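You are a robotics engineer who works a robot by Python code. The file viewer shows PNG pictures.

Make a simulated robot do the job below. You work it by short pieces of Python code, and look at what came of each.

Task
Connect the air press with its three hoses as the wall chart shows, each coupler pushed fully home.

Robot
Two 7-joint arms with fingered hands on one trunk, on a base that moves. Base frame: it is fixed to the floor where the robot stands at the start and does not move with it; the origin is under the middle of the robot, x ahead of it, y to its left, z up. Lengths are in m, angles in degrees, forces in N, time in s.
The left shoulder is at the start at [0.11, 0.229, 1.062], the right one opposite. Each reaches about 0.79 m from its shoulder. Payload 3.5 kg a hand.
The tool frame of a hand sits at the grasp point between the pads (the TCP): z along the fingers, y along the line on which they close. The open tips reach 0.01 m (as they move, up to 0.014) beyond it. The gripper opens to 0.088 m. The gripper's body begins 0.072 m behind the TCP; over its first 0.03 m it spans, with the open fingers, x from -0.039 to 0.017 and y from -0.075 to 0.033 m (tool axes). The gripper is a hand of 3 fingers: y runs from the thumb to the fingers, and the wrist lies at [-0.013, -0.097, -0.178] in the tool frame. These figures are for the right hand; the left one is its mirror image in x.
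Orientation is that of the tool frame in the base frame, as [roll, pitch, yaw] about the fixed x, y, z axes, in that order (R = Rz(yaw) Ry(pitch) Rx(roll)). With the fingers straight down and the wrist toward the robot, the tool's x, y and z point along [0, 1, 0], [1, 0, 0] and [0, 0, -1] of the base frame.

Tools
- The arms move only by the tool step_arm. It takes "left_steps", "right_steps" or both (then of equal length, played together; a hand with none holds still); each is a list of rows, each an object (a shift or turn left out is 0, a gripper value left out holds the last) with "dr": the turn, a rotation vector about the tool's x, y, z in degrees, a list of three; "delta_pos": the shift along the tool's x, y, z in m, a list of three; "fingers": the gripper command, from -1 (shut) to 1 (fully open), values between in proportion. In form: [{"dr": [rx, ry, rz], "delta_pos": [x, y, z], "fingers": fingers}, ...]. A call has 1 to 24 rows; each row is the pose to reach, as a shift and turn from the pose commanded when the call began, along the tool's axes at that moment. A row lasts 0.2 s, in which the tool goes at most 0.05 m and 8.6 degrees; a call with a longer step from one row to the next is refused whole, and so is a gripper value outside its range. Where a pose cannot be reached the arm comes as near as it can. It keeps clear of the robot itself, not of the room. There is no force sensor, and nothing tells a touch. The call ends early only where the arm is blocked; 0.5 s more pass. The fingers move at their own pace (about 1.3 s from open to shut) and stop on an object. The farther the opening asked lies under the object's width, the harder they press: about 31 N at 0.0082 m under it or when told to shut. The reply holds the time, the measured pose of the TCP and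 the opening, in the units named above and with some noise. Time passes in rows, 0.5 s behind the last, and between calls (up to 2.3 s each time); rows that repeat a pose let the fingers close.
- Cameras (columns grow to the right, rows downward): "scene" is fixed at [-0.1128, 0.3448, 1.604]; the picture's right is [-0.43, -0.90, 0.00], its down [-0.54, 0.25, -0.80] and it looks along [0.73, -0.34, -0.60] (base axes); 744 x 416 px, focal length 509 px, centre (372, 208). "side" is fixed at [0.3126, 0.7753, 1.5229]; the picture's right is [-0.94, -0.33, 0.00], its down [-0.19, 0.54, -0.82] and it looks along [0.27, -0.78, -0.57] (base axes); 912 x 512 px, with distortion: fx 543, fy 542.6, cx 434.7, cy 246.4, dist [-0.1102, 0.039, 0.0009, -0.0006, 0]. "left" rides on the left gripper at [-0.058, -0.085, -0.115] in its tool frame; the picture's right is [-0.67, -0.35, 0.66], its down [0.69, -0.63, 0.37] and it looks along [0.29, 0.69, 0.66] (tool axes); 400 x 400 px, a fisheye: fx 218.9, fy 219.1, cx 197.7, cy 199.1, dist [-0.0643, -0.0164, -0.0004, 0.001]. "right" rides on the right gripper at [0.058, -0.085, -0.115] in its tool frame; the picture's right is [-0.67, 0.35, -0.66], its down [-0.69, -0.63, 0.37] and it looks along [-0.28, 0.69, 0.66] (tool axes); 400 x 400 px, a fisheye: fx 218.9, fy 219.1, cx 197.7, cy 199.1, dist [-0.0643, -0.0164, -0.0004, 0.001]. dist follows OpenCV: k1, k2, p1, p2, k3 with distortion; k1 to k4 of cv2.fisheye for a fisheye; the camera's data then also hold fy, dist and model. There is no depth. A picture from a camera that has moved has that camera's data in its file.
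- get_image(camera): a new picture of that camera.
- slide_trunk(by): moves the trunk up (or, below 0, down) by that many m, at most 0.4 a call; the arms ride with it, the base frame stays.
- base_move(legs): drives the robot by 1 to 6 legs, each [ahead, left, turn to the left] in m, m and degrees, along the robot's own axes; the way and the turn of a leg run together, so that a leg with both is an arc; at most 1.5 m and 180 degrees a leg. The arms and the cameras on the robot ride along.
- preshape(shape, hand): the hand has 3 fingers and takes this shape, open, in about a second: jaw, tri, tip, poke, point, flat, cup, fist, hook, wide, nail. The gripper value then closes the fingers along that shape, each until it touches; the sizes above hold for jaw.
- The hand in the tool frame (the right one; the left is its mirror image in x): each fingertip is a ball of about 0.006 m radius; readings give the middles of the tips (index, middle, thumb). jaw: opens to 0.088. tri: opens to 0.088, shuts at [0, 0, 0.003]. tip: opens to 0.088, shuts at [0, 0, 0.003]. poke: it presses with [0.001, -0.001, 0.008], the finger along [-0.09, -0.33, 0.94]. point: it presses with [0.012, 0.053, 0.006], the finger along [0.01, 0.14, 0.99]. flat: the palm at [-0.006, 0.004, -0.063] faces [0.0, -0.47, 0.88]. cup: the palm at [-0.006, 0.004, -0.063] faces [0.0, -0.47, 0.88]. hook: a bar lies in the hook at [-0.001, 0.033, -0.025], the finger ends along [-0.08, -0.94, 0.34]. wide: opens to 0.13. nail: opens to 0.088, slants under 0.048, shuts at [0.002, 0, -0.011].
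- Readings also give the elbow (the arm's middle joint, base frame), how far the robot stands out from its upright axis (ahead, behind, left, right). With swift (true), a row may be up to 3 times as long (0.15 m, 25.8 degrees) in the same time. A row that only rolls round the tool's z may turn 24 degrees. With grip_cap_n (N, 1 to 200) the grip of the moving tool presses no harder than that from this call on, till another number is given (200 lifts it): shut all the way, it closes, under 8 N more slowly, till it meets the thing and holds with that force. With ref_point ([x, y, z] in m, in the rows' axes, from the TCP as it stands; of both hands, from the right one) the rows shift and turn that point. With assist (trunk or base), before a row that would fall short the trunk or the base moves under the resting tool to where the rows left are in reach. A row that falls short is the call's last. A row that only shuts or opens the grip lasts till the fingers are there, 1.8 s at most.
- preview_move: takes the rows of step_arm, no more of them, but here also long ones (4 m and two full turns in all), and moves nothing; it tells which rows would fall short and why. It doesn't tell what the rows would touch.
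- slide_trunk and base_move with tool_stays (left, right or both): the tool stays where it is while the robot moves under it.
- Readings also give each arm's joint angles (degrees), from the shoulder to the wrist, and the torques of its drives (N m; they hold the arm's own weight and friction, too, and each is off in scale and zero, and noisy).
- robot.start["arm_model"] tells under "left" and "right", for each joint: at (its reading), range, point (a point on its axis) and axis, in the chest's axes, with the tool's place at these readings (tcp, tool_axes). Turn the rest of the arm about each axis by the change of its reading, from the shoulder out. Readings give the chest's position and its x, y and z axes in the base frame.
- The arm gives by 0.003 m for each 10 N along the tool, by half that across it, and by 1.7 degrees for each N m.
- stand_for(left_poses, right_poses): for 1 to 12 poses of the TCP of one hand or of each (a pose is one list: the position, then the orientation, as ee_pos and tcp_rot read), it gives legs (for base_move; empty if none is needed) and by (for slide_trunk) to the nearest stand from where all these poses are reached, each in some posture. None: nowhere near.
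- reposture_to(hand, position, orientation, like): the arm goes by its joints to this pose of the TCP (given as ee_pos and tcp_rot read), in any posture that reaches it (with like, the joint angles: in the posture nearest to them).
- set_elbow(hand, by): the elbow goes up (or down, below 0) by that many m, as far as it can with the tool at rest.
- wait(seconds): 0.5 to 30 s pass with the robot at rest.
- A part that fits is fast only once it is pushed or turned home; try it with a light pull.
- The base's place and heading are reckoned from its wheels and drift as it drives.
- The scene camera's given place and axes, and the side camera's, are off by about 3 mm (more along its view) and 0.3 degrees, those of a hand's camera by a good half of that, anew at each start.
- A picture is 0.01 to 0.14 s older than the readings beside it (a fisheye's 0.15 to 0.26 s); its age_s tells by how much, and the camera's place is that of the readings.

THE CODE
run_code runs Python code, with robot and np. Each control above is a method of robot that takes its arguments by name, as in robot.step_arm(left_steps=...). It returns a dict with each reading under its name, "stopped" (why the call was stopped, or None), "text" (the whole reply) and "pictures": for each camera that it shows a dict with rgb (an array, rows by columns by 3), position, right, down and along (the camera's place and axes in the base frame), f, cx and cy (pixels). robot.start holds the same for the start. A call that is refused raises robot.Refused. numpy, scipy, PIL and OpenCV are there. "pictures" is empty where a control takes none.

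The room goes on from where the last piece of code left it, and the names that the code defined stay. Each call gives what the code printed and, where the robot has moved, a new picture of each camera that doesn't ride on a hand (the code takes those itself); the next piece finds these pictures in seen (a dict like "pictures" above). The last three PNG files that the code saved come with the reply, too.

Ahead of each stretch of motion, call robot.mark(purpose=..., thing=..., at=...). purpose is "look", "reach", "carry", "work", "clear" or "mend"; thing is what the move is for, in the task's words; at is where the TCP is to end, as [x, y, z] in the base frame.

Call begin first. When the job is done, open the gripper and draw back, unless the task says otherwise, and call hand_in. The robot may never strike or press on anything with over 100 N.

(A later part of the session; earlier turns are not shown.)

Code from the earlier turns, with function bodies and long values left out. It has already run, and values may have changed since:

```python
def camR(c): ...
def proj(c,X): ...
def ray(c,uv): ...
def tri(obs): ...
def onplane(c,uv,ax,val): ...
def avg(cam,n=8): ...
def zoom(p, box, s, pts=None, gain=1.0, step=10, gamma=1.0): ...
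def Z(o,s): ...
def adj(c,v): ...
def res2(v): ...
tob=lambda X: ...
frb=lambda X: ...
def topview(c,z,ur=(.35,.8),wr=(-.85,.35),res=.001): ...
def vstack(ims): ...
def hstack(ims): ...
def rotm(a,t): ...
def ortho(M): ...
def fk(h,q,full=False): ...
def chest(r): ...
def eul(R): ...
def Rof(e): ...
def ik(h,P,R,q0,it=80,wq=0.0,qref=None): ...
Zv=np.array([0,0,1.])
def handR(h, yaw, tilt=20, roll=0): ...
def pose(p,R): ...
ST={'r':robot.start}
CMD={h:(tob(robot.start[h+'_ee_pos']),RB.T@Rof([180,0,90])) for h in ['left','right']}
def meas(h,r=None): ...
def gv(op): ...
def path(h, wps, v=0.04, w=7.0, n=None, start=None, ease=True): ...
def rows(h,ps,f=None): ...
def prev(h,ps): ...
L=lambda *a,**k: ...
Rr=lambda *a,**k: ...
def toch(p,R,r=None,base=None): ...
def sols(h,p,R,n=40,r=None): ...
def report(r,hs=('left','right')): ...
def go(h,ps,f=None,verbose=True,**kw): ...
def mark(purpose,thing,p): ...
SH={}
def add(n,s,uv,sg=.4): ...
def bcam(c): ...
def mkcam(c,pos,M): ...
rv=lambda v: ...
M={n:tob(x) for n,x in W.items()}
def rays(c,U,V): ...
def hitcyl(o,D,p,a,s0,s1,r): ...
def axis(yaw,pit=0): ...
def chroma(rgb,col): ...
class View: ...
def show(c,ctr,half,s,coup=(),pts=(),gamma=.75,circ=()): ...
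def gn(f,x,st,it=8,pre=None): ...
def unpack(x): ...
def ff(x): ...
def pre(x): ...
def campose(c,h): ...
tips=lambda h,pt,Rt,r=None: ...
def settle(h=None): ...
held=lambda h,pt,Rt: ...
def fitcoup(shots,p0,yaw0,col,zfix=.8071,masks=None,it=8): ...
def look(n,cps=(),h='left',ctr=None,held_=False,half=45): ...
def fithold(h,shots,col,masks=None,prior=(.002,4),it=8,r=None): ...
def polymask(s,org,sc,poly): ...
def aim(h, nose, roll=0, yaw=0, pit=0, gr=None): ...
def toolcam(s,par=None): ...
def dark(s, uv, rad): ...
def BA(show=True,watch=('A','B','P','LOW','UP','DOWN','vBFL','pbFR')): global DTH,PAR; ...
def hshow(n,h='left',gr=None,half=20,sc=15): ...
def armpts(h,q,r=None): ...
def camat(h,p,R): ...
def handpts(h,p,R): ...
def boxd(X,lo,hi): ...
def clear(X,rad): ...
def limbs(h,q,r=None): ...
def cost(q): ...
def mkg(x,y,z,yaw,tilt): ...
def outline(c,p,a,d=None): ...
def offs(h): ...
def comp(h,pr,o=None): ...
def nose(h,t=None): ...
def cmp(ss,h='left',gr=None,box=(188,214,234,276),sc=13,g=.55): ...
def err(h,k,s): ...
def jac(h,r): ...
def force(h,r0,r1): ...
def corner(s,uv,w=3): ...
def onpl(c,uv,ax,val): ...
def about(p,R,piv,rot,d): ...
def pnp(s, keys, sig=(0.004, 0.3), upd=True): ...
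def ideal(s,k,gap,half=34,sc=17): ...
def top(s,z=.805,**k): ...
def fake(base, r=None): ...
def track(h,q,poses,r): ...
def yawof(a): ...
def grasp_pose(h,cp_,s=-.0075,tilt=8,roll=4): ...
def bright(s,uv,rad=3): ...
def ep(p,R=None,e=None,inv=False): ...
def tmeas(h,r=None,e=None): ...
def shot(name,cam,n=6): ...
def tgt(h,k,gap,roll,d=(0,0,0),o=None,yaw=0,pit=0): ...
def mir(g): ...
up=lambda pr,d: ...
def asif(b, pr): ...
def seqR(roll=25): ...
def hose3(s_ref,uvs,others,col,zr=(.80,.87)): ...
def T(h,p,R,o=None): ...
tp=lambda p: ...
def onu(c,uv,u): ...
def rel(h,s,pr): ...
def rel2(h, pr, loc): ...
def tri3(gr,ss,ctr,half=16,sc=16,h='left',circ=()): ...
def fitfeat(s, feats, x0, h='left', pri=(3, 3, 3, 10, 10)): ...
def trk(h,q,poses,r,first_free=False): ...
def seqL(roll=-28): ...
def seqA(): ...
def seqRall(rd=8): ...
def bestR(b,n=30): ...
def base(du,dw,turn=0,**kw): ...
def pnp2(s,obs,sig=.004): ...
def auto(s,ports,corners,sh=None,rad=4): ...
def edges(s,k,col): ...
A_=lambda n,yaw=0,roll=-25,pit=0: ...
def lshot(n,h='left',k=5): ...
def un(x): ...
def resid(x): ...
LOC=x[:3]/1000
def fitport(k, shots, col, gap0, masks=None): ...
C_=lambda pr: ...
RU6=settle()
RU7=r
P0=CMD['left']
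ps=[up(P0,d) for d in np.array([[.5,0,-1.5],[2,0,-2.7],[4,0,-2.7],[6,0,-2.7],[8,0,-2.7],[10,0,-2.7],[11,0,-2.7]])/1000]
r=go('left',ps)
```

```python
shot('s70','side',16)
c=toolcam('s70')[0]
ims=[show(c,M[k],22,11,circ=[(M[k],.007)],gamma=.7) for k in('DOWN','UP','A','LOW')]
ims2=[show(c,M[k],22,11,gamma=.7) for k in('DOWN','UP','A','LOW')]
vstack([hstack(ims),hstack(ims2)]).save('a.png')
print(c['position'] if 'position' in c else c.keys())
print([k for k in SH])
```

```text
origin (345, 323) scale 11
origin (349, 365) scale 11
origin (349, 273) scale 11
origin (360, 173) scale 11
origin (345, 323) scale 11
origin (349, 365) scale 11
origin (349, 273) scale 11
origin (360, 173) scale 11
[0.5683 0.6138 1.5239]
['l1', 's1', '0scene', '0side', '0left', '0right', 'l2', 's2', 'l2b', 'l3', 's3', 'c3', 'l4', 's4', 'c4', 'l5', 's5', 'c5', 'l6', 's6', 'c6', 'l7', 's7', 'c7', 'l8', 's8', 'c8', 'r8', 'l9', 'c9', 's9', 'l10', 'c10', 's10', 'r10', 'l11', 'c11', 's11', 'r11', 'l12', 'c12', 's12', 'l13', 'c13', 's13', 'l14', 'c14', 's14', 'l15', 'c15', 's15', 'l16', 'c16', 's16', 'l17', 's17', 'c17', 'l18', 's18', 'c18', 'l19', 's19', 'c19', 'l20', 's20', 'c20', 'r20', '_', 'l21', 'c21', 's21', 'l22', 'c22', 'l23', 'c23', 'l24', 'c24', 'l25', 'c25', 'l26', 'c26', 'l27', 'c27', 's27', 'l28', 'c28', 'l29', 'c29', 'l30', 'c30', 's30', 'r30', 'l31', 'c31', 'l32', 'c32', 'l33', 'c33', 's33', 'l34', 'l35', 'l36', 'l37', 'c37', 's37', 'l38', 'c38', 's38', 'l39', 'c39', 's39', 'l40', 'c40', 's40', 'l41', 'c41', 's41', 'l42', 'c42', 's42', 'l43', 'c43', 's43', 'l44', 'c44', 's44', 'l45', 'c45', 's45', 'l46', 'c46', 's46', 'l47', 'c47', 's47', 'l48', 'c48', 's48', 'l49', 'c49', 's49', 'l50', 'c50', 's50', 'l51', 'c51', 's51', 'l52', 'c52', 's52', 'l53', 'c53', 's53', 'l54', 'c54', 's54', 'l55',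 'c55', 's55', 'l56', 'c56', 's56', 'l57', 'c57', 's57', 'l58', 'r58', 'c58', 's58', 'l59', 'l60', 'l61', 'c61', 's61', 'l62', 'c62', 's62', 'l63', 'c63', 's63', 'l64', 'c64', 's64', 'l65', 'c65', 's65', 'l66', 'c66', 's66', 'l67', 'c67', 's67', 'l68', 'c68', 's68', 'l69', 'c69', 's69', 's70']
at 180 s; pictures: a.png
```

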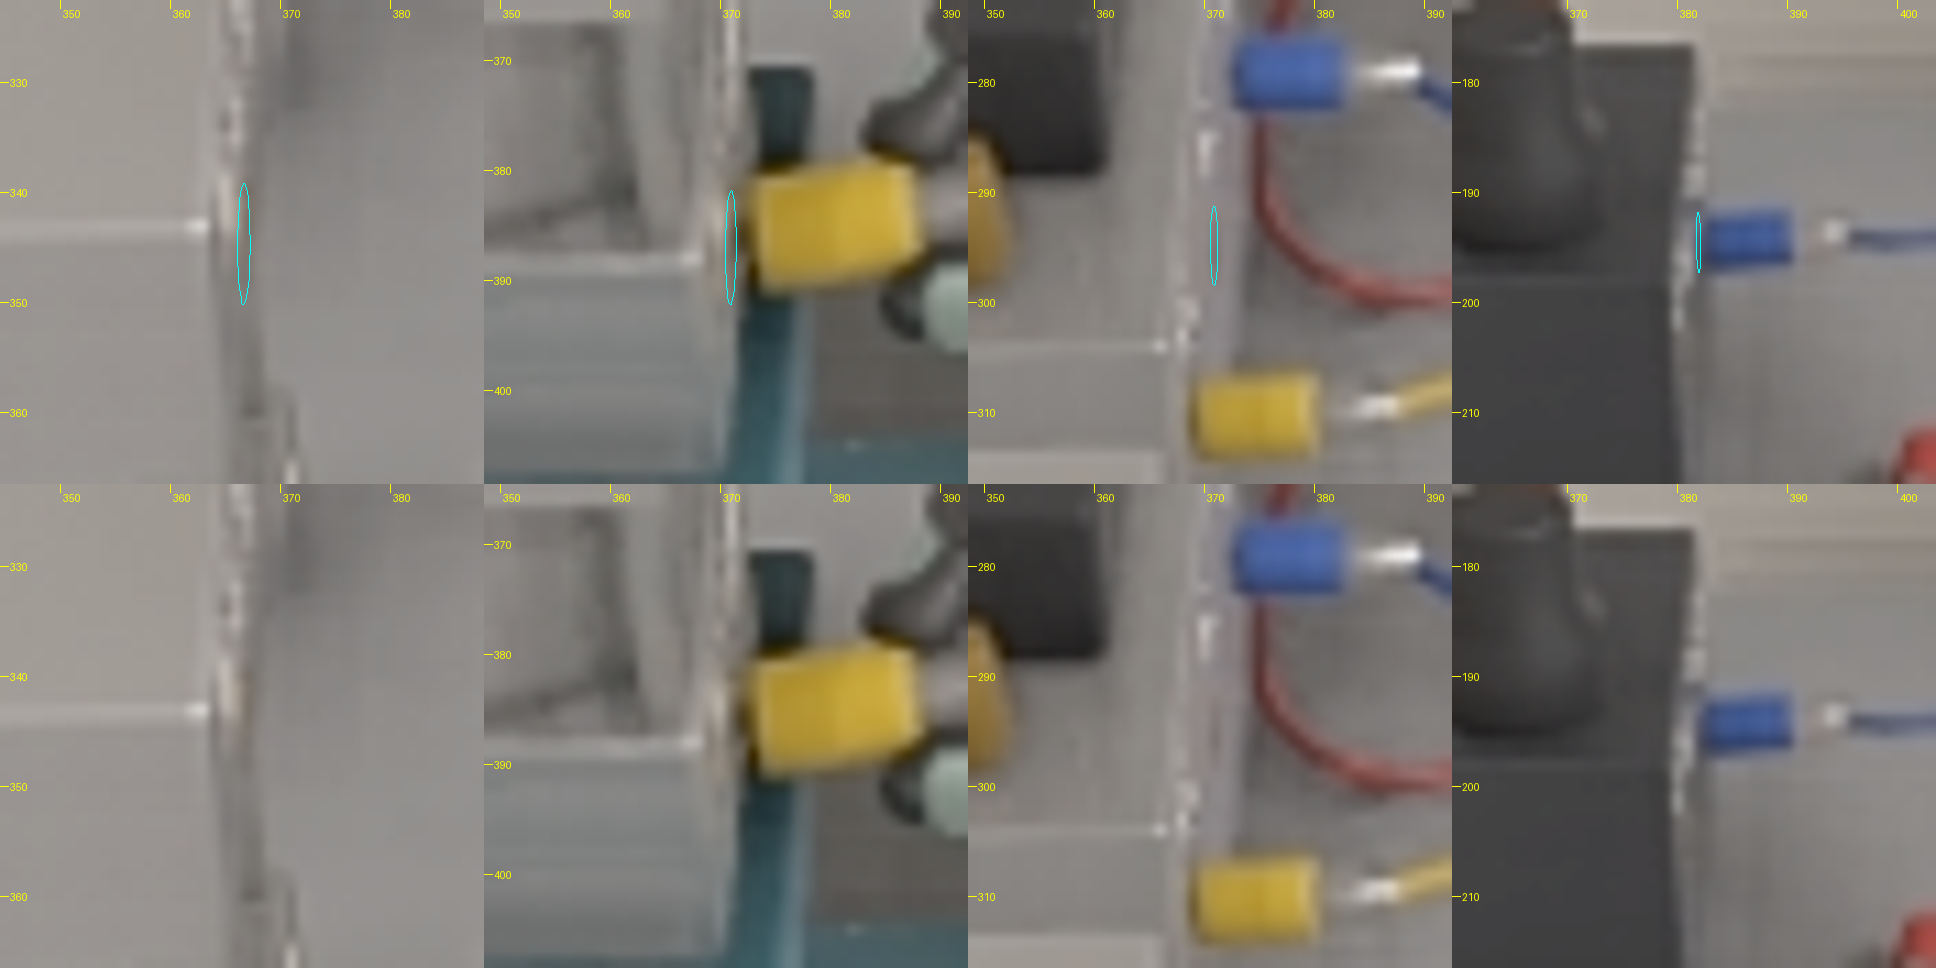

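```python
def cen(s,k,col,R=.022):
    c=toolcam(s)[0]; ch=chroma(SH[s]['rgb'],col); q=proj(c,M[k]-[.013,0,0])[0]-.5
    yy,xx=np.mgrid[:ch.shape[0],:ch.shape[1]]; rad=np.linalg.norm(proj(c,M[k]-[.013,0,0]+[0,0,.001])[0]-.5-q)
    return q
ims=[]
for n in('67','68','69'):
    ims.append(vstack([zoom(SH['s'+n],(366,372,406,398),14,gamma=.8),zoom(SH['c'+n],(200,290,240,320),14,gamma=.8)]))
hstack(ims).save('a.png')
```

```text
at 180 s; pictures: a.png
```

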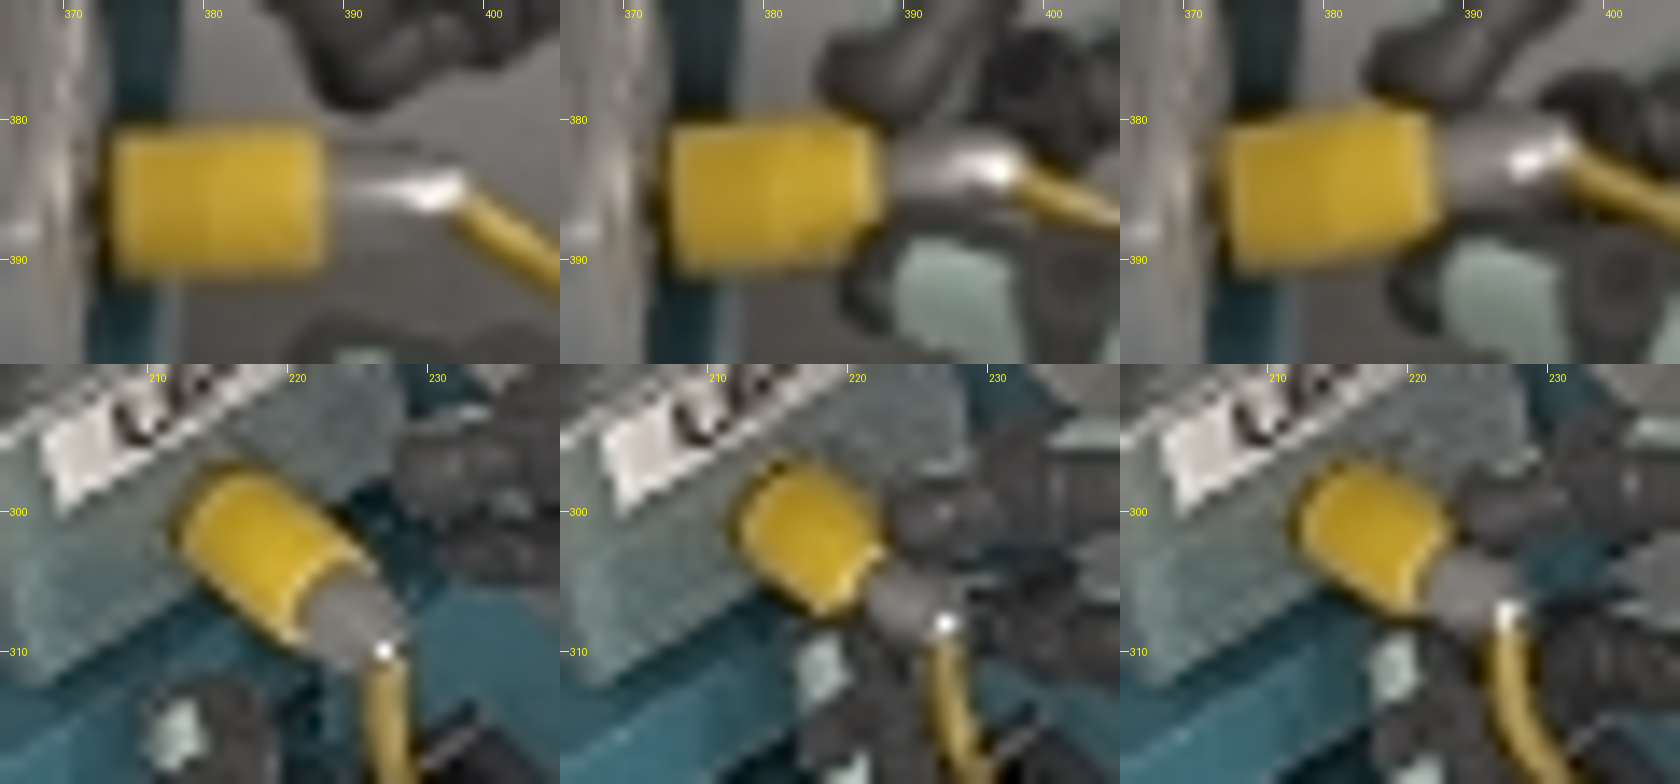

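```python
def tri2(obs,p0):
    from scipy.optimize import least_squares
    f=lambda p:np.concatenate([proj(toolcam(s)[0],p)[0]-.5-q for s,q in obs])
    x=least_squares(f,p0); return x.x,x.fun
for n,a,b in(('67',(398.3,385.6),(227,310.5)),('68',(398.2,383.9),(227,308.5)),('69',(397.3,382.4),(227.2,307.7))):
    p,e=tri2([('s'+n,a),('c'+n,b)],M['UP']-[.036,0,0]); print(n,((p-M['UP'])*1000).round(1),e.round(1))
# front of the sleeve
for n,a,b in(('67',(373.3,385.9),(215.3,301.0)),):
    p,e=tri2([('s'+n,a),('c'+n,b)],M['UP']-[.004,0,0]); print(n,((p-M['UP'])*1000).round(1),e.round(1))
print((tips('left',*meas('left'))+LOC-M['UP'])*1000)
```

```text
67 [-37.6  -1.    0.9] [ 0.   0.1  0.  -0.1]
68 [-37.4  -1.7   4.2] [-0.1 -0.2 -0.1  0.3]
69 [-36.3  -3.1   5.2] [ 0.   0.1  0.  -0.1]
67 [-3.7  0.2  1.4] [ 0.3  0.6  0.1 -0.8]
[[-26.7344  -2.7057  -8.4394]
 [-23.4292  -9.3957   8.8264]
 [-25.7034   4.5598  -3.7661]]
at 180 s; pictures: none, as the robot has not moved
```

```python
P1=CMD['left']
ps=[up(P1,d) for d in np.array([[0,.7,-1.2],[.3,1.4,-2.5],[1,1.9,-3.4],[2.5,1.9,-3.4],[4,1.9,-3.4]])/1000]
r=go('left',ps); force('left',RU7,r)
lshot('71')
print(edges('s71','UP','yellow'))
print((tips('left',*meas('left'))+LOC-M['UP'])*1000)
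def look2(ns):
    return hstack([vstack([zoom(SH['s'+n],(366,372,406,398),14,gamma=.8),zoom(SH['c'+n],(200,290,240,320),14,gamma=.8)]) for n in ns])
look2(['67','69','71']).save('a.png')
zoom(SH['l71'],(160,190,260,300),8,gamma=.6).save('b.png')
```

```text
left t 181.7 tcp [0.6161 0.1137 0.937 ] err mm [-10.9  -0.    3.3] rot err [-0.3 -0.2 -0.4] open 0.0022 
  q [43.7, 52.9, -33.9, 135.3, 13.0, -49.8, -4.7] elbow [0.35  0.477 0.874] tq [8.78, 5.38, 7.62, -4.39, -1.34, -1.16, -0.2] 
  tips [[-0.0057, 0.0002, 0.0022], [0.0097, 0.0113, 0.0046], [-0.0009, -0.0066, 0.0019]]
dtau [ 1.61  0.7   2.26 -6.51 -0.96 -1.48 -0.21] force at tcp [-20.7   2.4   0.6] resid [ 0.31 -0.72 -0.28  0.04 -0.03 -0.04 -0.01] wrench [-21.1    6.2    0.62  -0.08   0.01  -0.67]
[ 0.7 20.8]
[[-23.3359  -1.9574 -10.9356]
 [-18.4734 -10.1675   5.6499]
 [-22.8308   5.6032  -7.4785]]
at 182 s; pictures: scene, side, a.png, b.png
```

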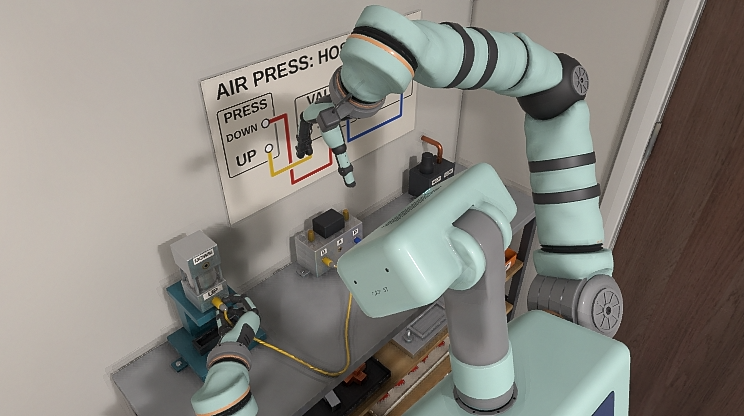

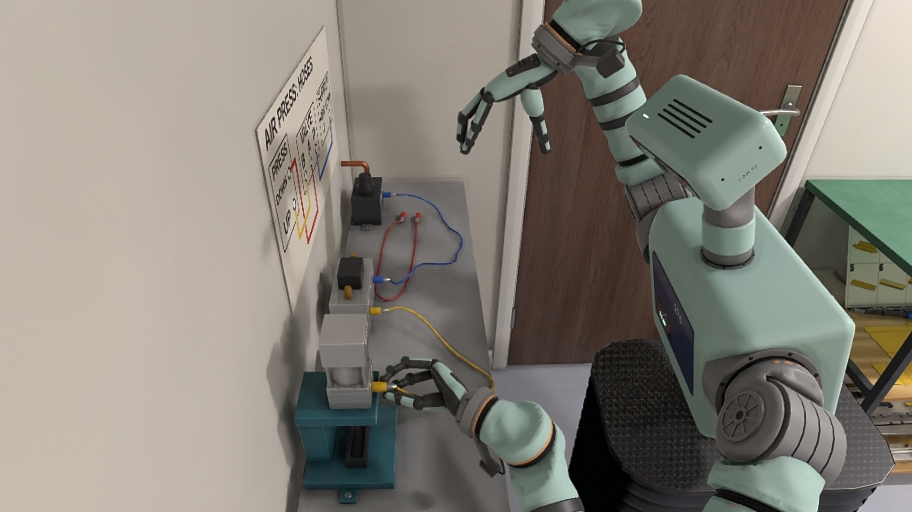

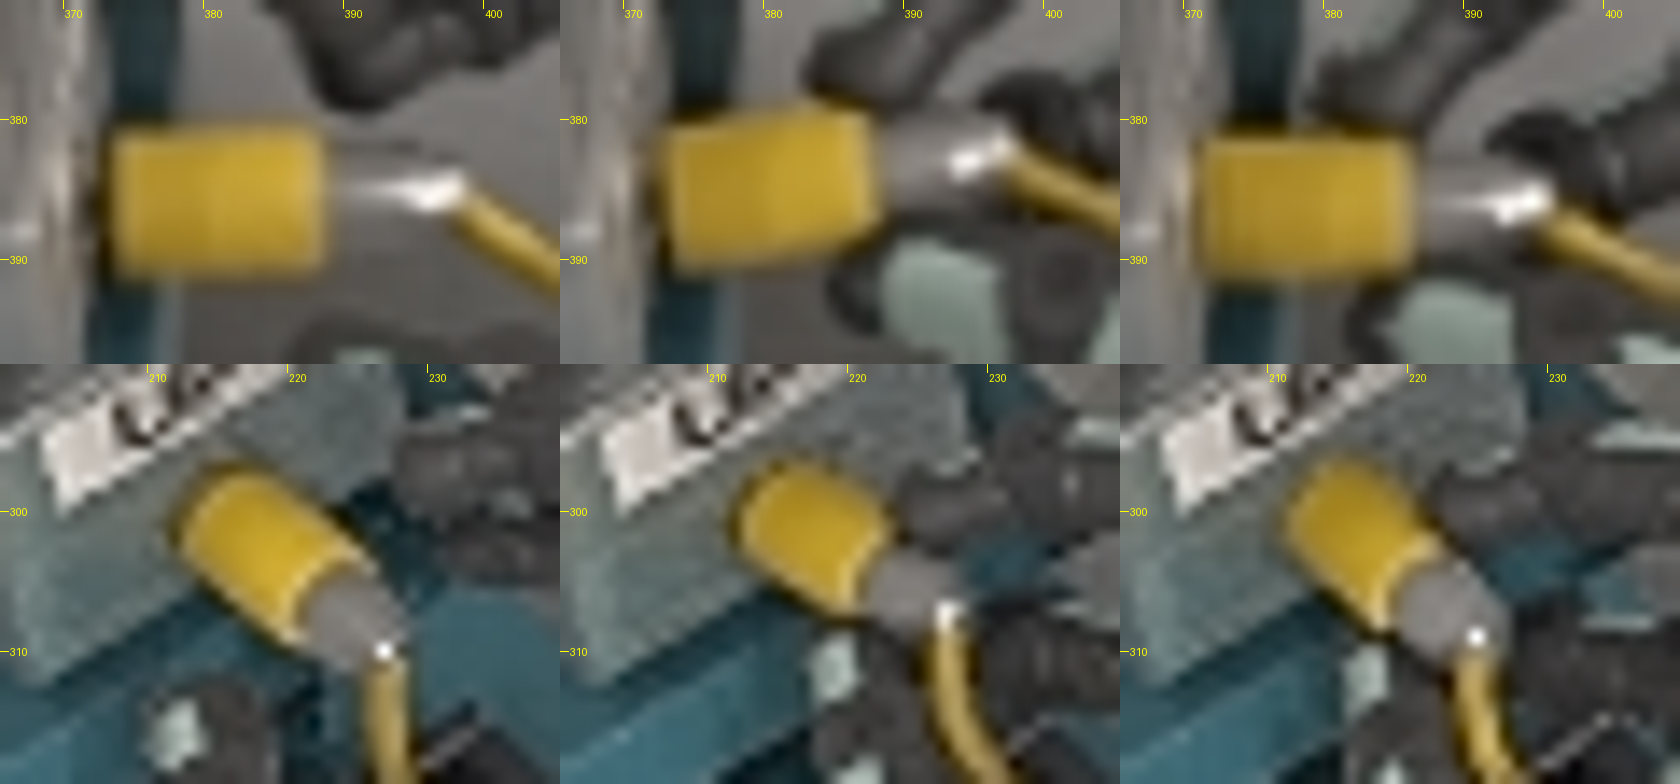

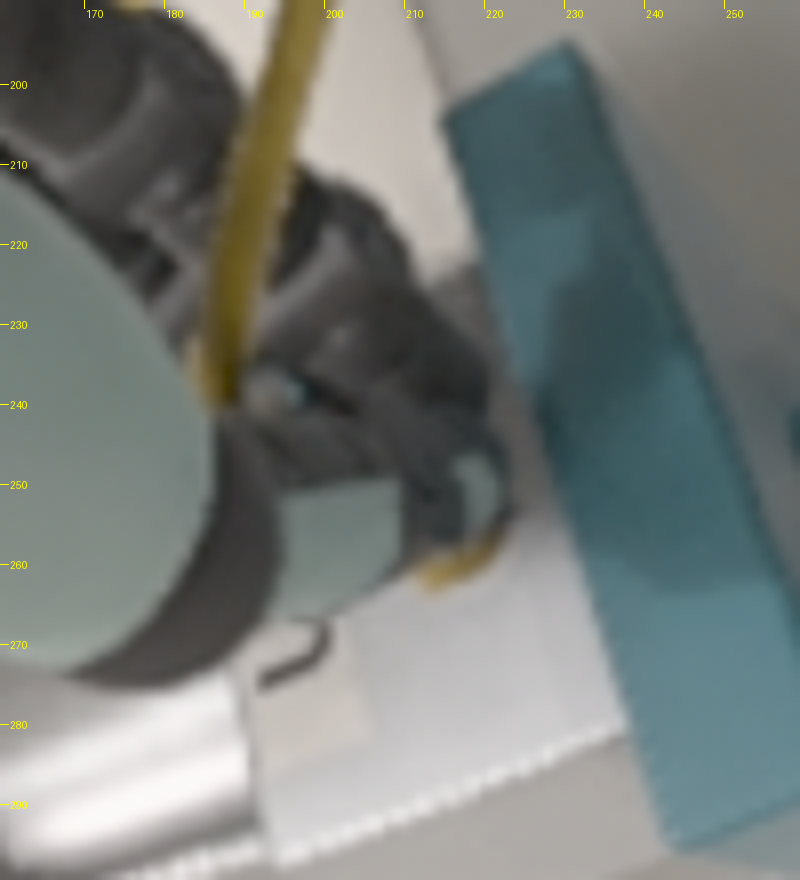

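```python
P2=CMD['left']
ps=[up(P2,d) for d in np.array([[1.2,0,0],[2.5,0,0],[3.5,0,0]])/1000]
r=go('left',ps); force('left',RU7,r)
lshot('72')
print(edges('s72','UP','yellow'))
print((tips('left',*meas('left'))+LOC-M['UP'])*1000)
look2(['67','71','72']).save('a.png')
```

```text
left t 182.8 tcp [0.6242 0.1137 0.9352] err mm [-6.3 -0.1  1.5] rot err [-0.2  0.1 -0.5] open 0.0015 
  q [44.4, 52.9, -34.0, 134.2, 13.4, -49.1, -4.9] elbow [0.357 0.473 0.879] tq [9.34, 6.58, 8.64, -1.36, -1.45, -1.0, -0.19] 
  tips [[-0.0038, 0.0015, 0.0023], [0.0099, 0.0096, 0.0043], [-0.001, -0.0035, 0.0009]]
dtau [ 2.17  1.9   3.28 -3.48 -1.07 -1.32 -0.2 ] force at tcp [-10.3  -3.3  -2.5] resid [ 0.89  0.01  0.11  0.04  0.06 -0.04  0.04] wrench [-11.14  -1.26  -4.5   -0.28  -0.46  -0.3 ]
[ 0.6 20.4]
[[-14.8614  -2.9617 -10.6851]
 [-10.5811  -8.5492   3.7288]
 [-15.7455   2.5031  -8.6468]]
at 183 s; pictures: scene, side, a.png
```

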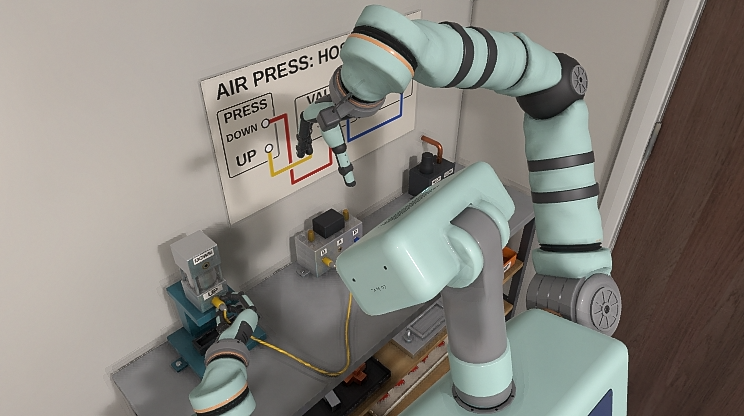

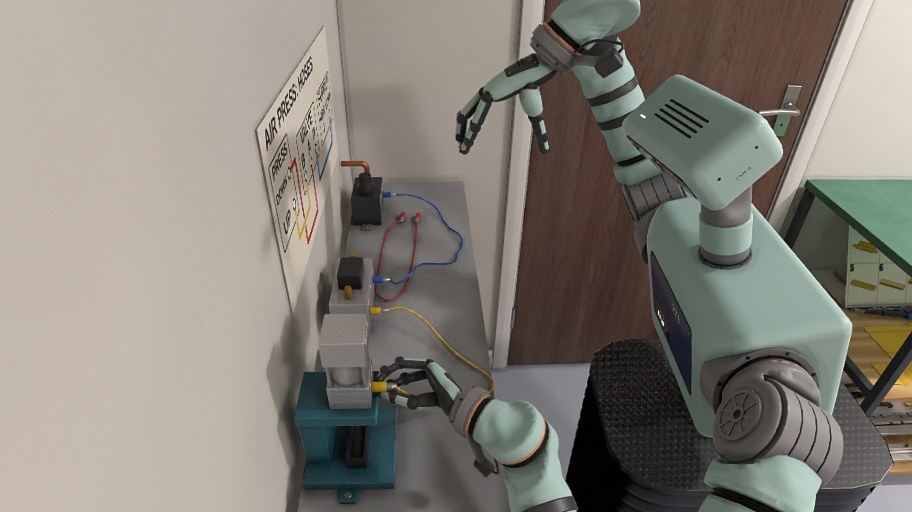

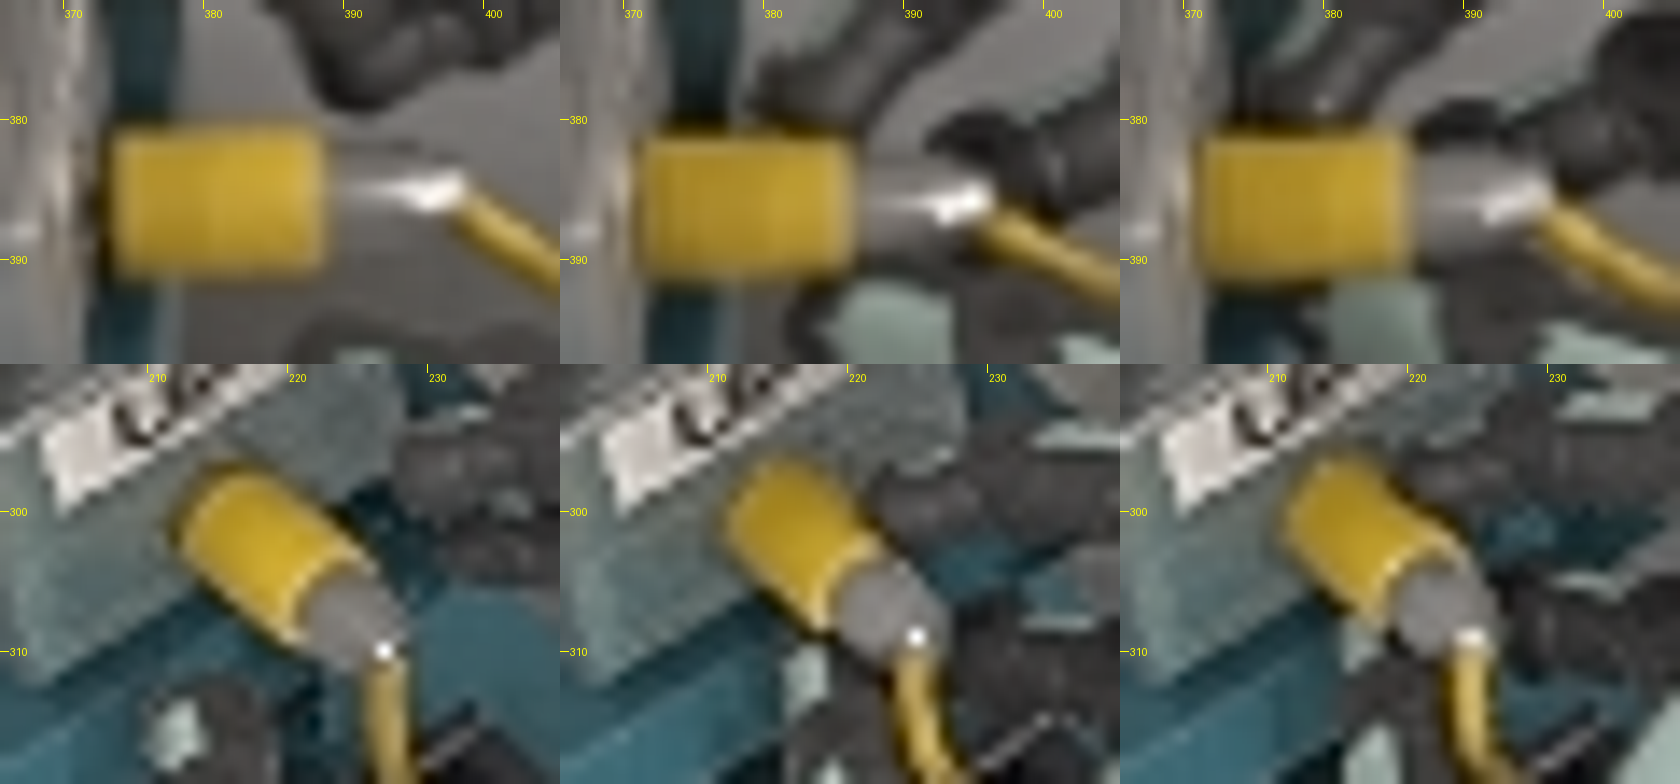

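```python
P3=CMD['left']
mark('work','yellow coupler at UP (light pull)',P3[0]-[.008,0,0])
ps=[up(P3,d) for d in np.array([[-2,0,0],[-4.5,0,0],[-6.5,0,0],[-8,0,0]])/1000]
r=go('left',ps,-1,grip_cap_n=12); force('left',RU7,r)
lshot('73')
print(edges('s73','UP','yellow'))
print((tips('left',*meas('left'))+LOC-M['UP'])*1000)
look2(['67','72','73']).save('a.png')
```

```text
left t 184.1 tcp [0.6224 0.1139 0.9348] err mm [-0.1  0.1  1.1] rot err [ 0.   0.1 -0.3] open 0.0014 
  q [44.0, 52.9, -33.8, 135.2, 13.3, -50.1, -4.8] elbow [0.355 0.477 0.875] tq [7.34, 5.47, 5.25, 2.21, -0.46, -0.11, 0.04] 
  tips [[-0.0042, 0.0024, 0.0011], [0.0097, 0.0117, 0.0035], [-0.0008, -0.0045, 0.0021]]
dtau [ 0.17  0.79 -0.11  0.09 -0.08 -0.43  0.03] force at tcp [ 2.7 -3.9  0.3] resid [ 1.02 -0.02 -0.29  0.05 -0.02 -0.05  0.05] wrench [ 2.02 -0.31 -0.67 -0.15 -0.2  -0.64]
[ 0.6 20.4]
[[-17.9256  -3.5992 -11.1196]
 [-13.2164 -10.384    3.6198]
 [-16.3622   3.7566  -9.2175]]
at 184 s; pictures: scene, side, a.png
```

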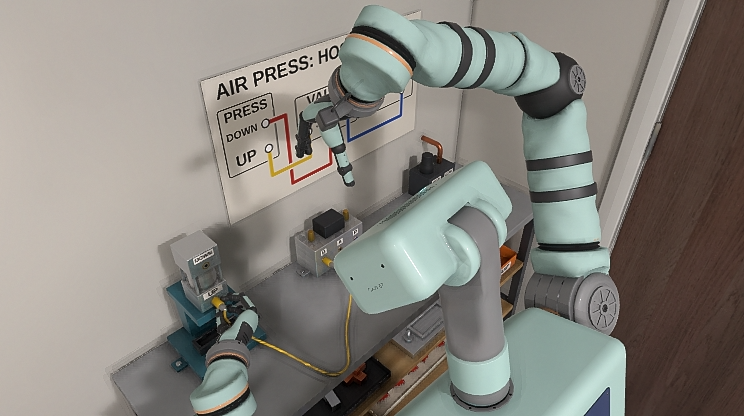

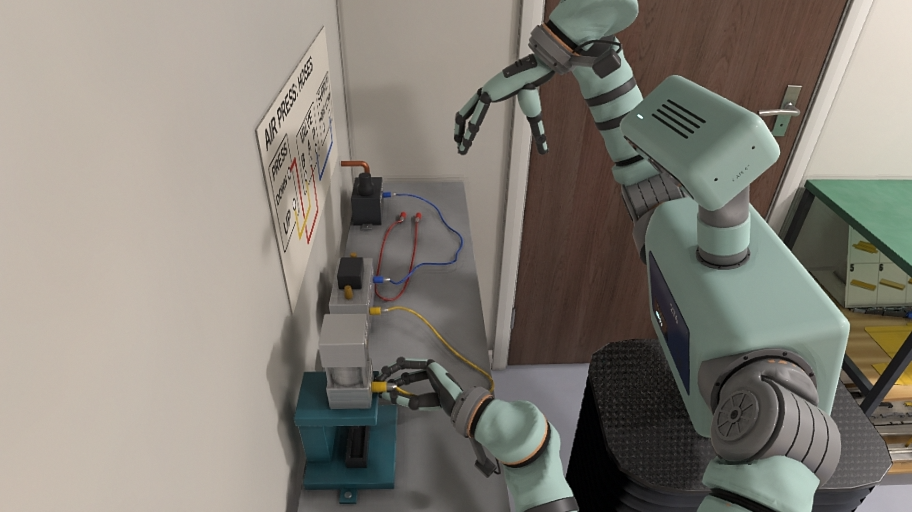

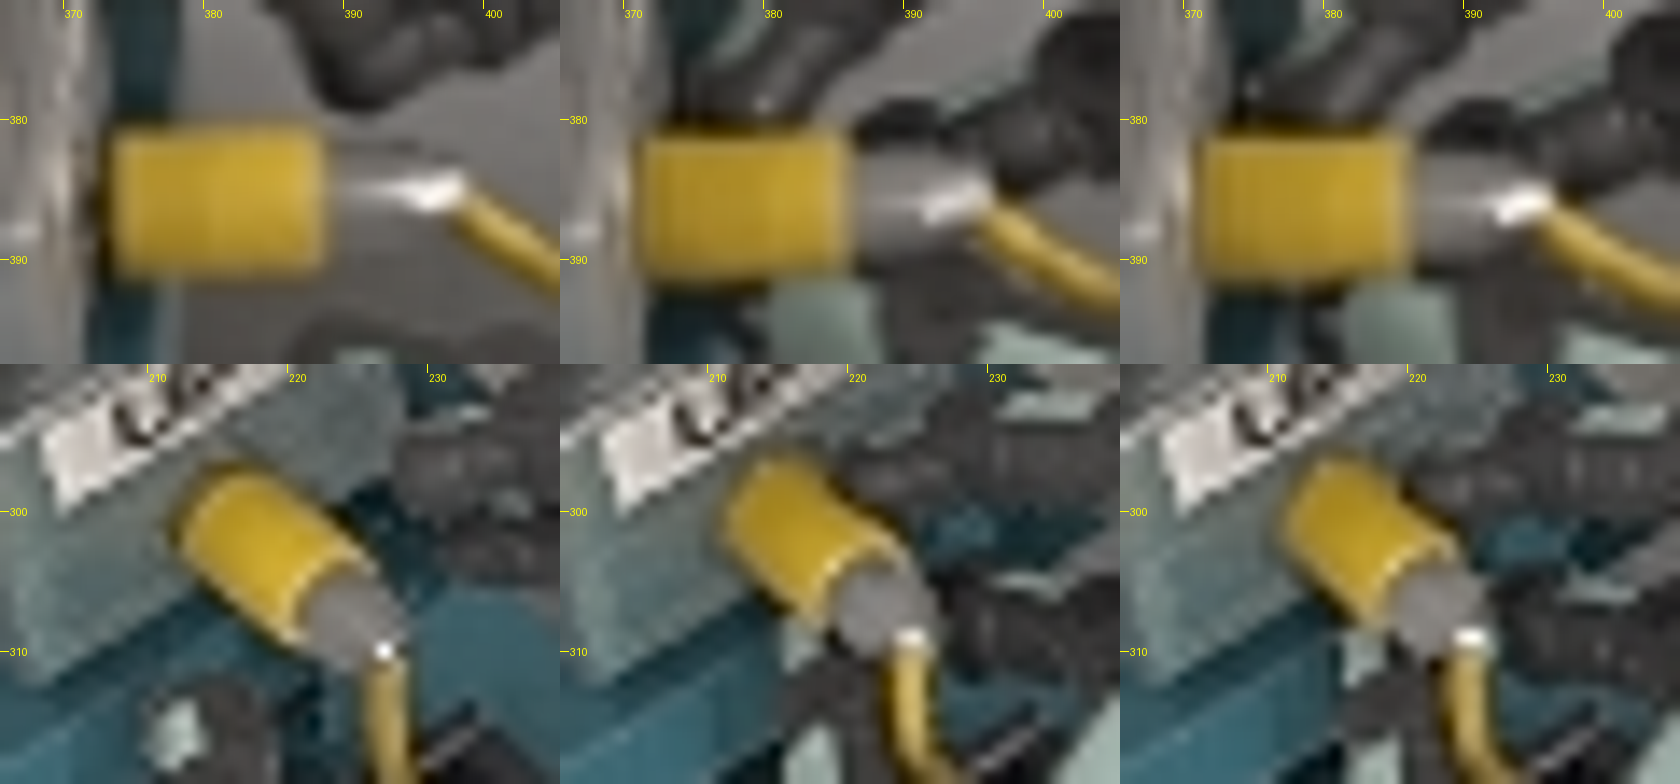

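```python
P4=CMD['left']
r=go('left',[up(P4,[-.0013,0,0]),up(P4,[-.0026,0,0])]); force('left',RU7,r)
lshot('74')
print(edges('s74','UP','yellow'))
print((tips('left',*meas('left'))+LOC-M['UP'])*1000)
look2(['72','73','74']).save('a.png')
zoom(SH['l74'],(60,60,340,340),3,gamma=.6).save('b.png')
```

```text
left t 185.0 tcp [0.6212 0.1149 0.9368] err mm [1.4 1.1 3.1] rot err [ 0.1  0.1 -0.2] open 0.0011 
  q [43.8, 53.0, -33.8, 135.6, 13.3, -50.5, -4.7] elbow [0.354 0.476 0.875] tq [6.07, 5.47, 4.92, 3.04, -0.29, 0.21, 0.03] 
  tips [[-0.0042, 0.0024, 0.0011], [0.0097, 0.0117, 0.0035], [-0.0008, -0.0049, 0.0023]]
dtau [-1.1   0.79 -0.44  0.92  0.09 -0.11  0.02] force at tcp [ 5.3 -3.6  0.4] resid [-0.08  0.32 -0.12 -0.01 -0.03  0.01 -0.  ] wrench [ 5.61 -4.53  1.05  0.11  0.16  0.13]
[ 0.8 20.4]
[[-19.0569  -2.6326  -9.1227]
 [-14.3235  -9.4229   5.6064]
 [-17.3069   5.1119  -7.3199]]
at 185 s; pictures: scene, side, a.png, b.png
```

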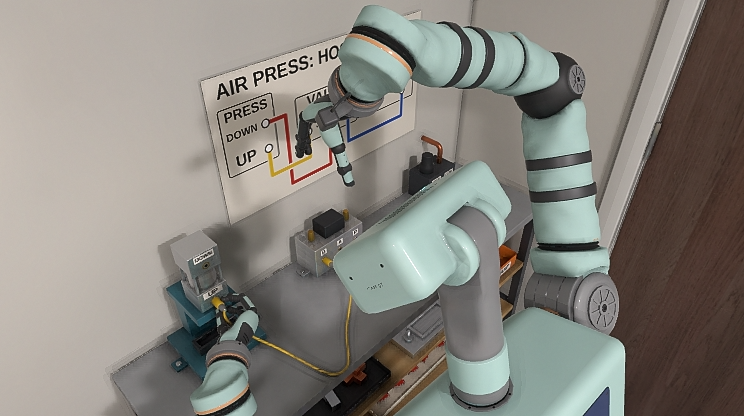

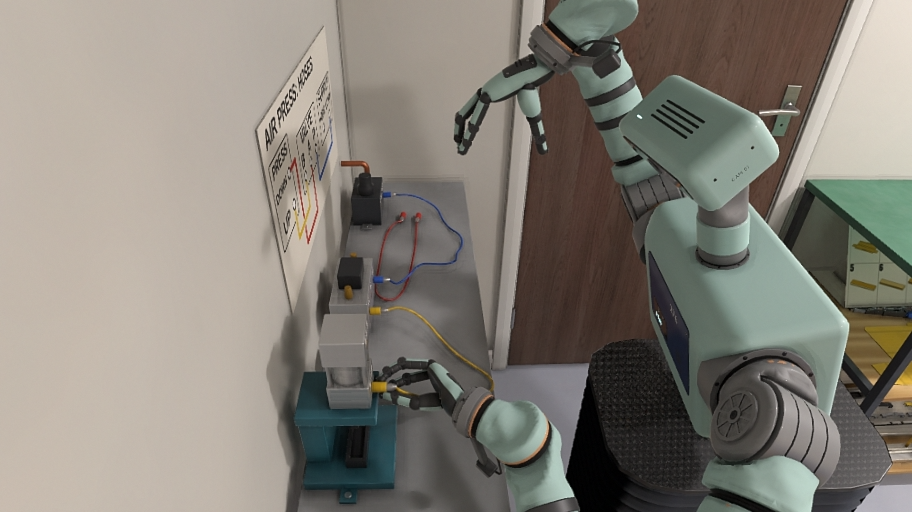

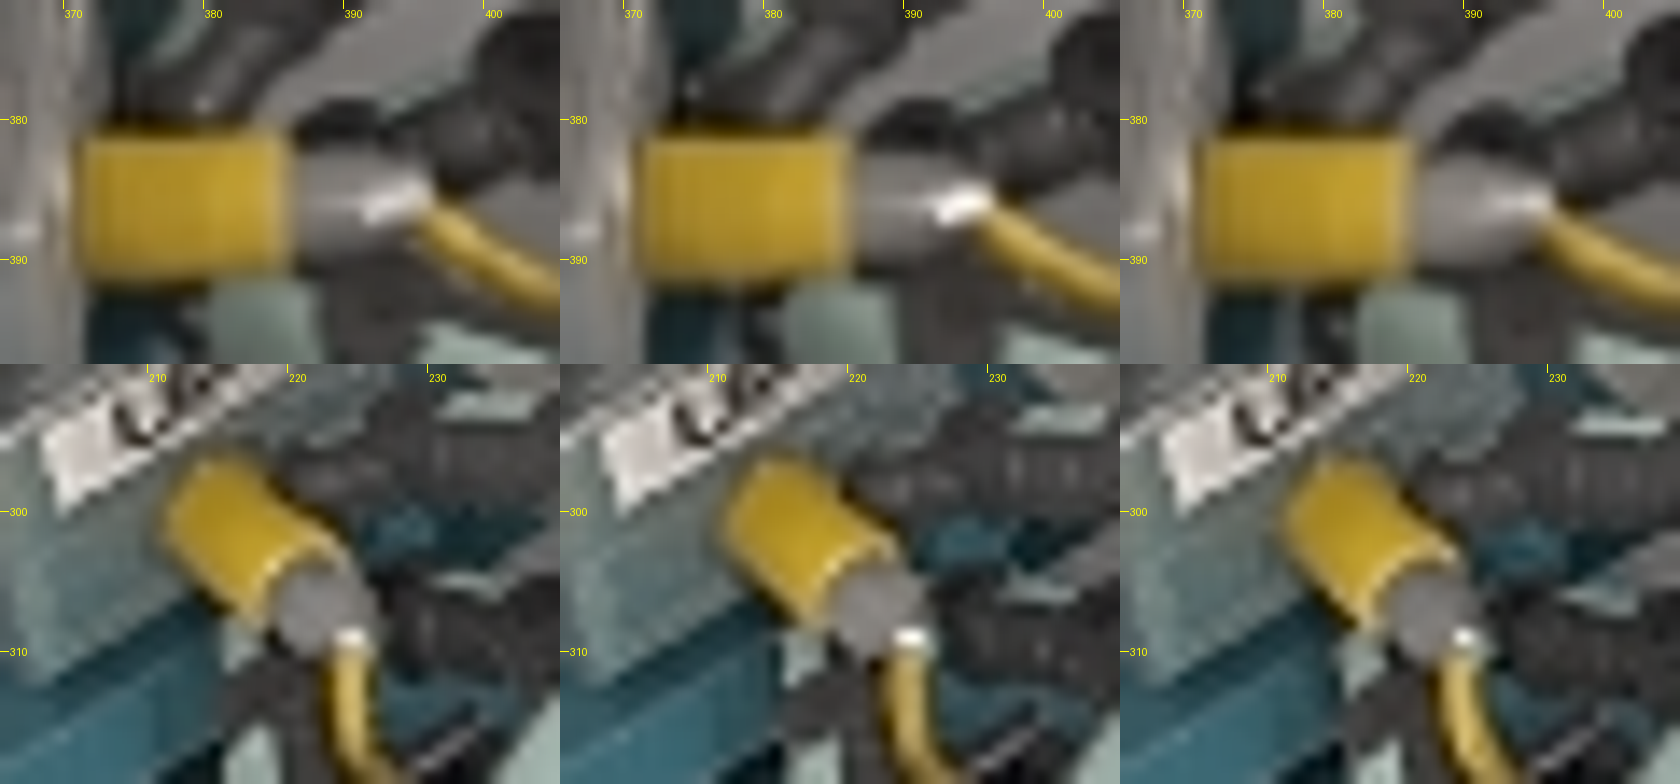

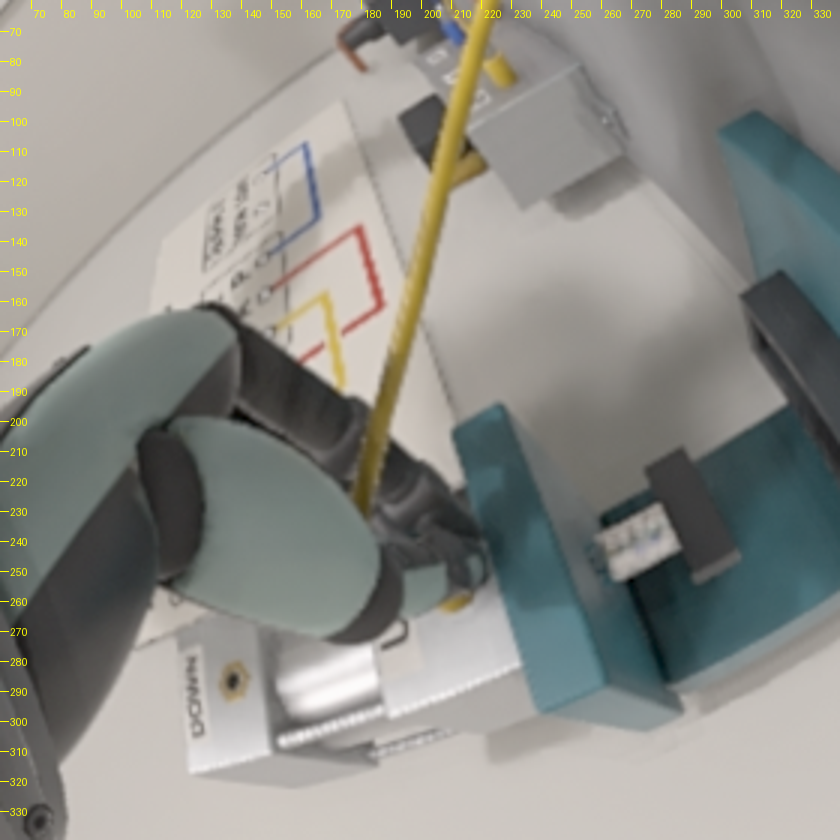

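```python
P5=CMD['left']
park=(np.array([.47,.30,1.04]),rotm(Zv,np.radians(-8))@rotm([0,1,0],np.radians(15))@P5[1])
wps=[up(P5,[-.008,0,.012]),up(P5,[-.035,0.003,.04]),(np.array([.53,.19,1.02]),rotm([0,1,0],np.radians(8))@P5[1]),park]
o=trk('left',np.array(ST['r']['left_joint angles']),wps,ST['r']); print({k:v for k,v in o.items()})
ps=path('left',wps,v=.03); print(len(ps)); prev('left',ps)
```

```text
{'margin': np.float64(0.0), 'clear': np.float64(0.05414778374209296), 'err': np.float64(0.040441170392289505), 'step': np.float64(105.00340515413005), 'Q': array([[  44.4365,   53.1725,  -33.3847,  137.2913,   15.0403,  -53.1176,   -3.9981],
       [  41.8497,   47.9493,  -25.3921,  144.    ,   26.1951,  -62.8605,  -11.2992],
       [ -66.    ,  114.3242,   84.7842,  144.    ,   11.1035,  -33.1488,   41.4556],
       [ -66.    ,   77.8806,   87.6789,  144.    ,  160.2734,  -20.6504, -111.8563]])}
12
left hand would fall short: row 4, 5, 6, 7, 8, 9, 10, 11, 12 (row 4: joint 4 at its end (1 is at the shoulder); short by 0.028 m and 1.0 degrees; the last pose is in reach with the trunk moved by -0.05 m; with assist the robot looks for a place from which the rows are in reach)
left fingertips at the last pose, as now bent (base frame): [[0.333, 0.447, 1.039], [0.343, 0.442, 1.052], [0.333, 0.454, 1.04]]
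at 185 s; pictures: scene, side
```

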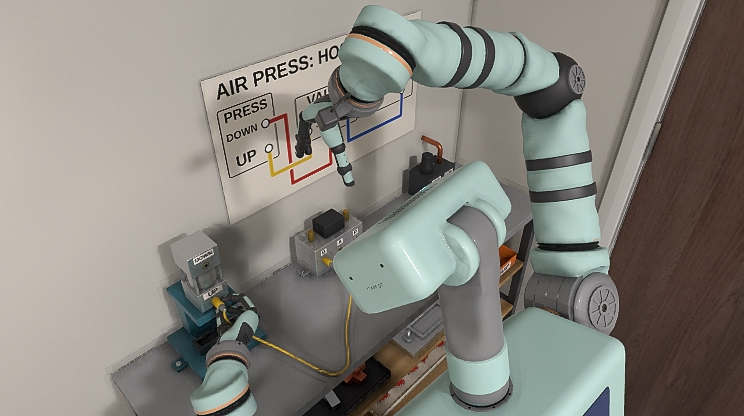

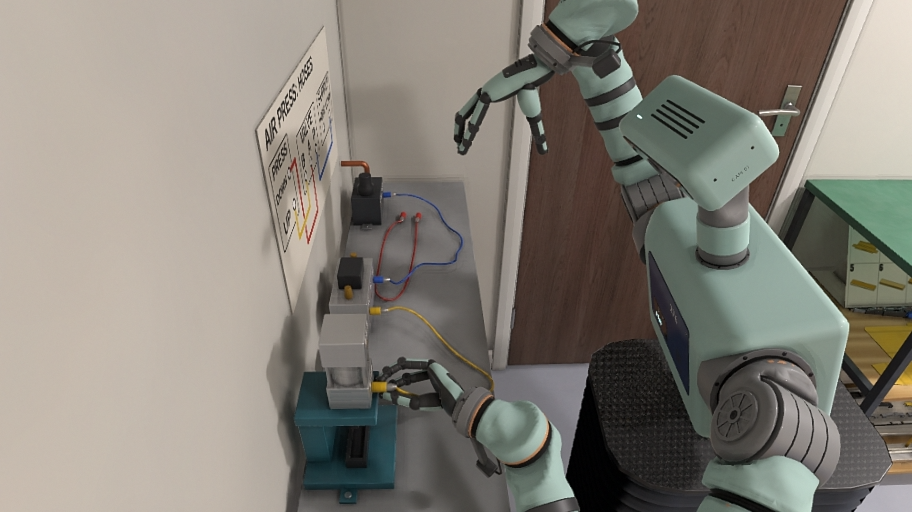

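```python
q0=np.array(ST['r']['left_joint angles'])
print(armpts('left',q0)[2].round(3))
Ry_=lambda d:rotm([0,1,0],np.radians(d)); Rz_=lambda d:rotm(Zv,np.radians(d))
for pk,yw,pt_ in [((.50,.33,1.0),-20,45),((.48,.35,1.0),-30,50),((.47,.38,1.0),-20,55),((.48,.38,.98),-30,35),((.5,.36,1.0),-40,30)]:
    park=(np.array(pk),Rz_(yw)@Ry_(pt_)@P5[1])
    wps=[(P5[0]+[-.007,0,.012],Ry_(2)@P5[1]),(P5[0]+[-.03,0.003,.04],Rz_(-3)@Ry_(12)@P5[1]),(np.array([.545,.2,1.0]),Rz_(yw*.55)@Ry_(pt_*.65)@P5[1]),park]
    o=trk('left',q0,wps,ST['r']); print(pk,yw,pt_,{k:np.round(v,3) for k,v in o.items()},armpts('left',o['Q'][-1])[2][[3,5]].round(2))
```

```text
[[0.167 0.217 1.033]
 [0.186 0.281 1.034]
 [0.23  0.345 0.987]
 [0.355 0.475 0.875]
 [0.401 0.394 0.895]
 [0.444 0.217 0.962]
 [0.488 0.183 0.961]]
(0.5, 0.33, 1.0) -20 45 {'margin': np.float64(0.0), 'clear': np.float64(0.084), 'err': np.float64(0.0), 'step': np.float64(59.379), 'Q': array([[ 45.743,  53.83 , -33.365, 137.27 ,  18.428, -54.658,  -3.189],
       [ 54.04 ,  61.767, -30.258, 141.795,  42.061, -62.277,   2.252],
       [ 44.643, 105.642, -16.207, 140.061,  95.451, -24.089, -29.855],
       [122.452, 126.83 , -98.489, 126.373, 164.   , -63.524, -80.736]])} [[0.17 0.57 1.12]
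 [0.44 0.46 1.14]]
(0.48, 0.35, 1.0) -30 50 {'margin': np.float64(0.0), 'clear': np.float64(0.084), 'err': np.float64(0.0), 'step': np.float64(46.753), 'Q': array([[  45.743,   53.83 ,  -33.365,  137.27 ,   18.428,  -54.658,   -3.189],
       [  54.04 ,   61.767,  -30.258,  141.795,   42.061,  -62.277,    2.252],
       [  50.132,  104.441,  -21.129,  135.75 ,  120.716,  -28.233,  -53.083],
       [ 169.694,  132.998, -133.509,  118.491,  164.   ,  -95.007,  -62.539]])} [[0.2  0.57 1.04]
 [0.45 0.48 1.15]]
(0.47, 0.38, 1.0) -20 55 {'margin': np.float64(0.0), 'clear': np.float64(0.084), 'err': np.float64(0.0), 'step': np.float64(43.751), 'Q': array([[  45.743,   53.83 ,  -33.365,  137.27 ,   18.428,  -54.658,   -3.189],
       [  54.04 ,   61.767,  -30.258,  141.795,   42.061,  -62.277,    2.252],
       [  52.156,  101.31 ,  -19.426,  137.081,  108.102,  -35.636,  -31.29 ],
       [ 150.989,  133.16 , -116.916,  119.564,  164.   ,  -92.595,  -58.102]])} [[0.17 0.57 1.06]
 [0.43 0.5  1.16]]
(0.48, 0.38, 0.98) -30 35 {'margin': np.float64(0.0), 'clear': np.float64(0.084), 'err': np.float64(0.0), 'step': np.float64(54.135), 'Q': array([[  45.743,   53.83 ,  -33.365,  137.27 ,   18.428,  -54.658,   -3.189],
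       [  54.04 ,   61.767,  -30.258,  141.795,   42.061,  -62.277,    2.252],
       [  47.15 ,  111.209,  -25.839,  140.068,  117.113,   -8.384,  -67.706],
       [ 162.047,  144.586, -129.235,  118.198,  164.   ,  -91.877,  -82.172]])} [[0.15 0.56 1.  ]
 [0.42 0.53 1.1 ]]
(0.5, 0.36, 1.0) -40 30 {'margin': np.float64(0.0), 'clear': np.float64(0.084), 'err': np.float64(0.027), 'step': np.float64(101.905), 'Q': array([[  45.743,   53.83 ,  -33.365,  137.27 ,   18.428,  -54.658,   -3.189],
       [  54.04 ,   61.767,  -30.258,  141.795,   42.061,  -62.277,    2.252],
       [ 106.59 ,  111.184,  -90.714,  139.832,  164.   ,  -10.65 , -123.39 ],
       [ 170.   ,  141.666, -136.916,  117.799,  164.   ,  -89.017,  -88.754]])} [[0.18 0.57 1.  ]
 [0.44 0.51 1.1 ]]
at 185 s; pictures: none, as the robot has not moved
```

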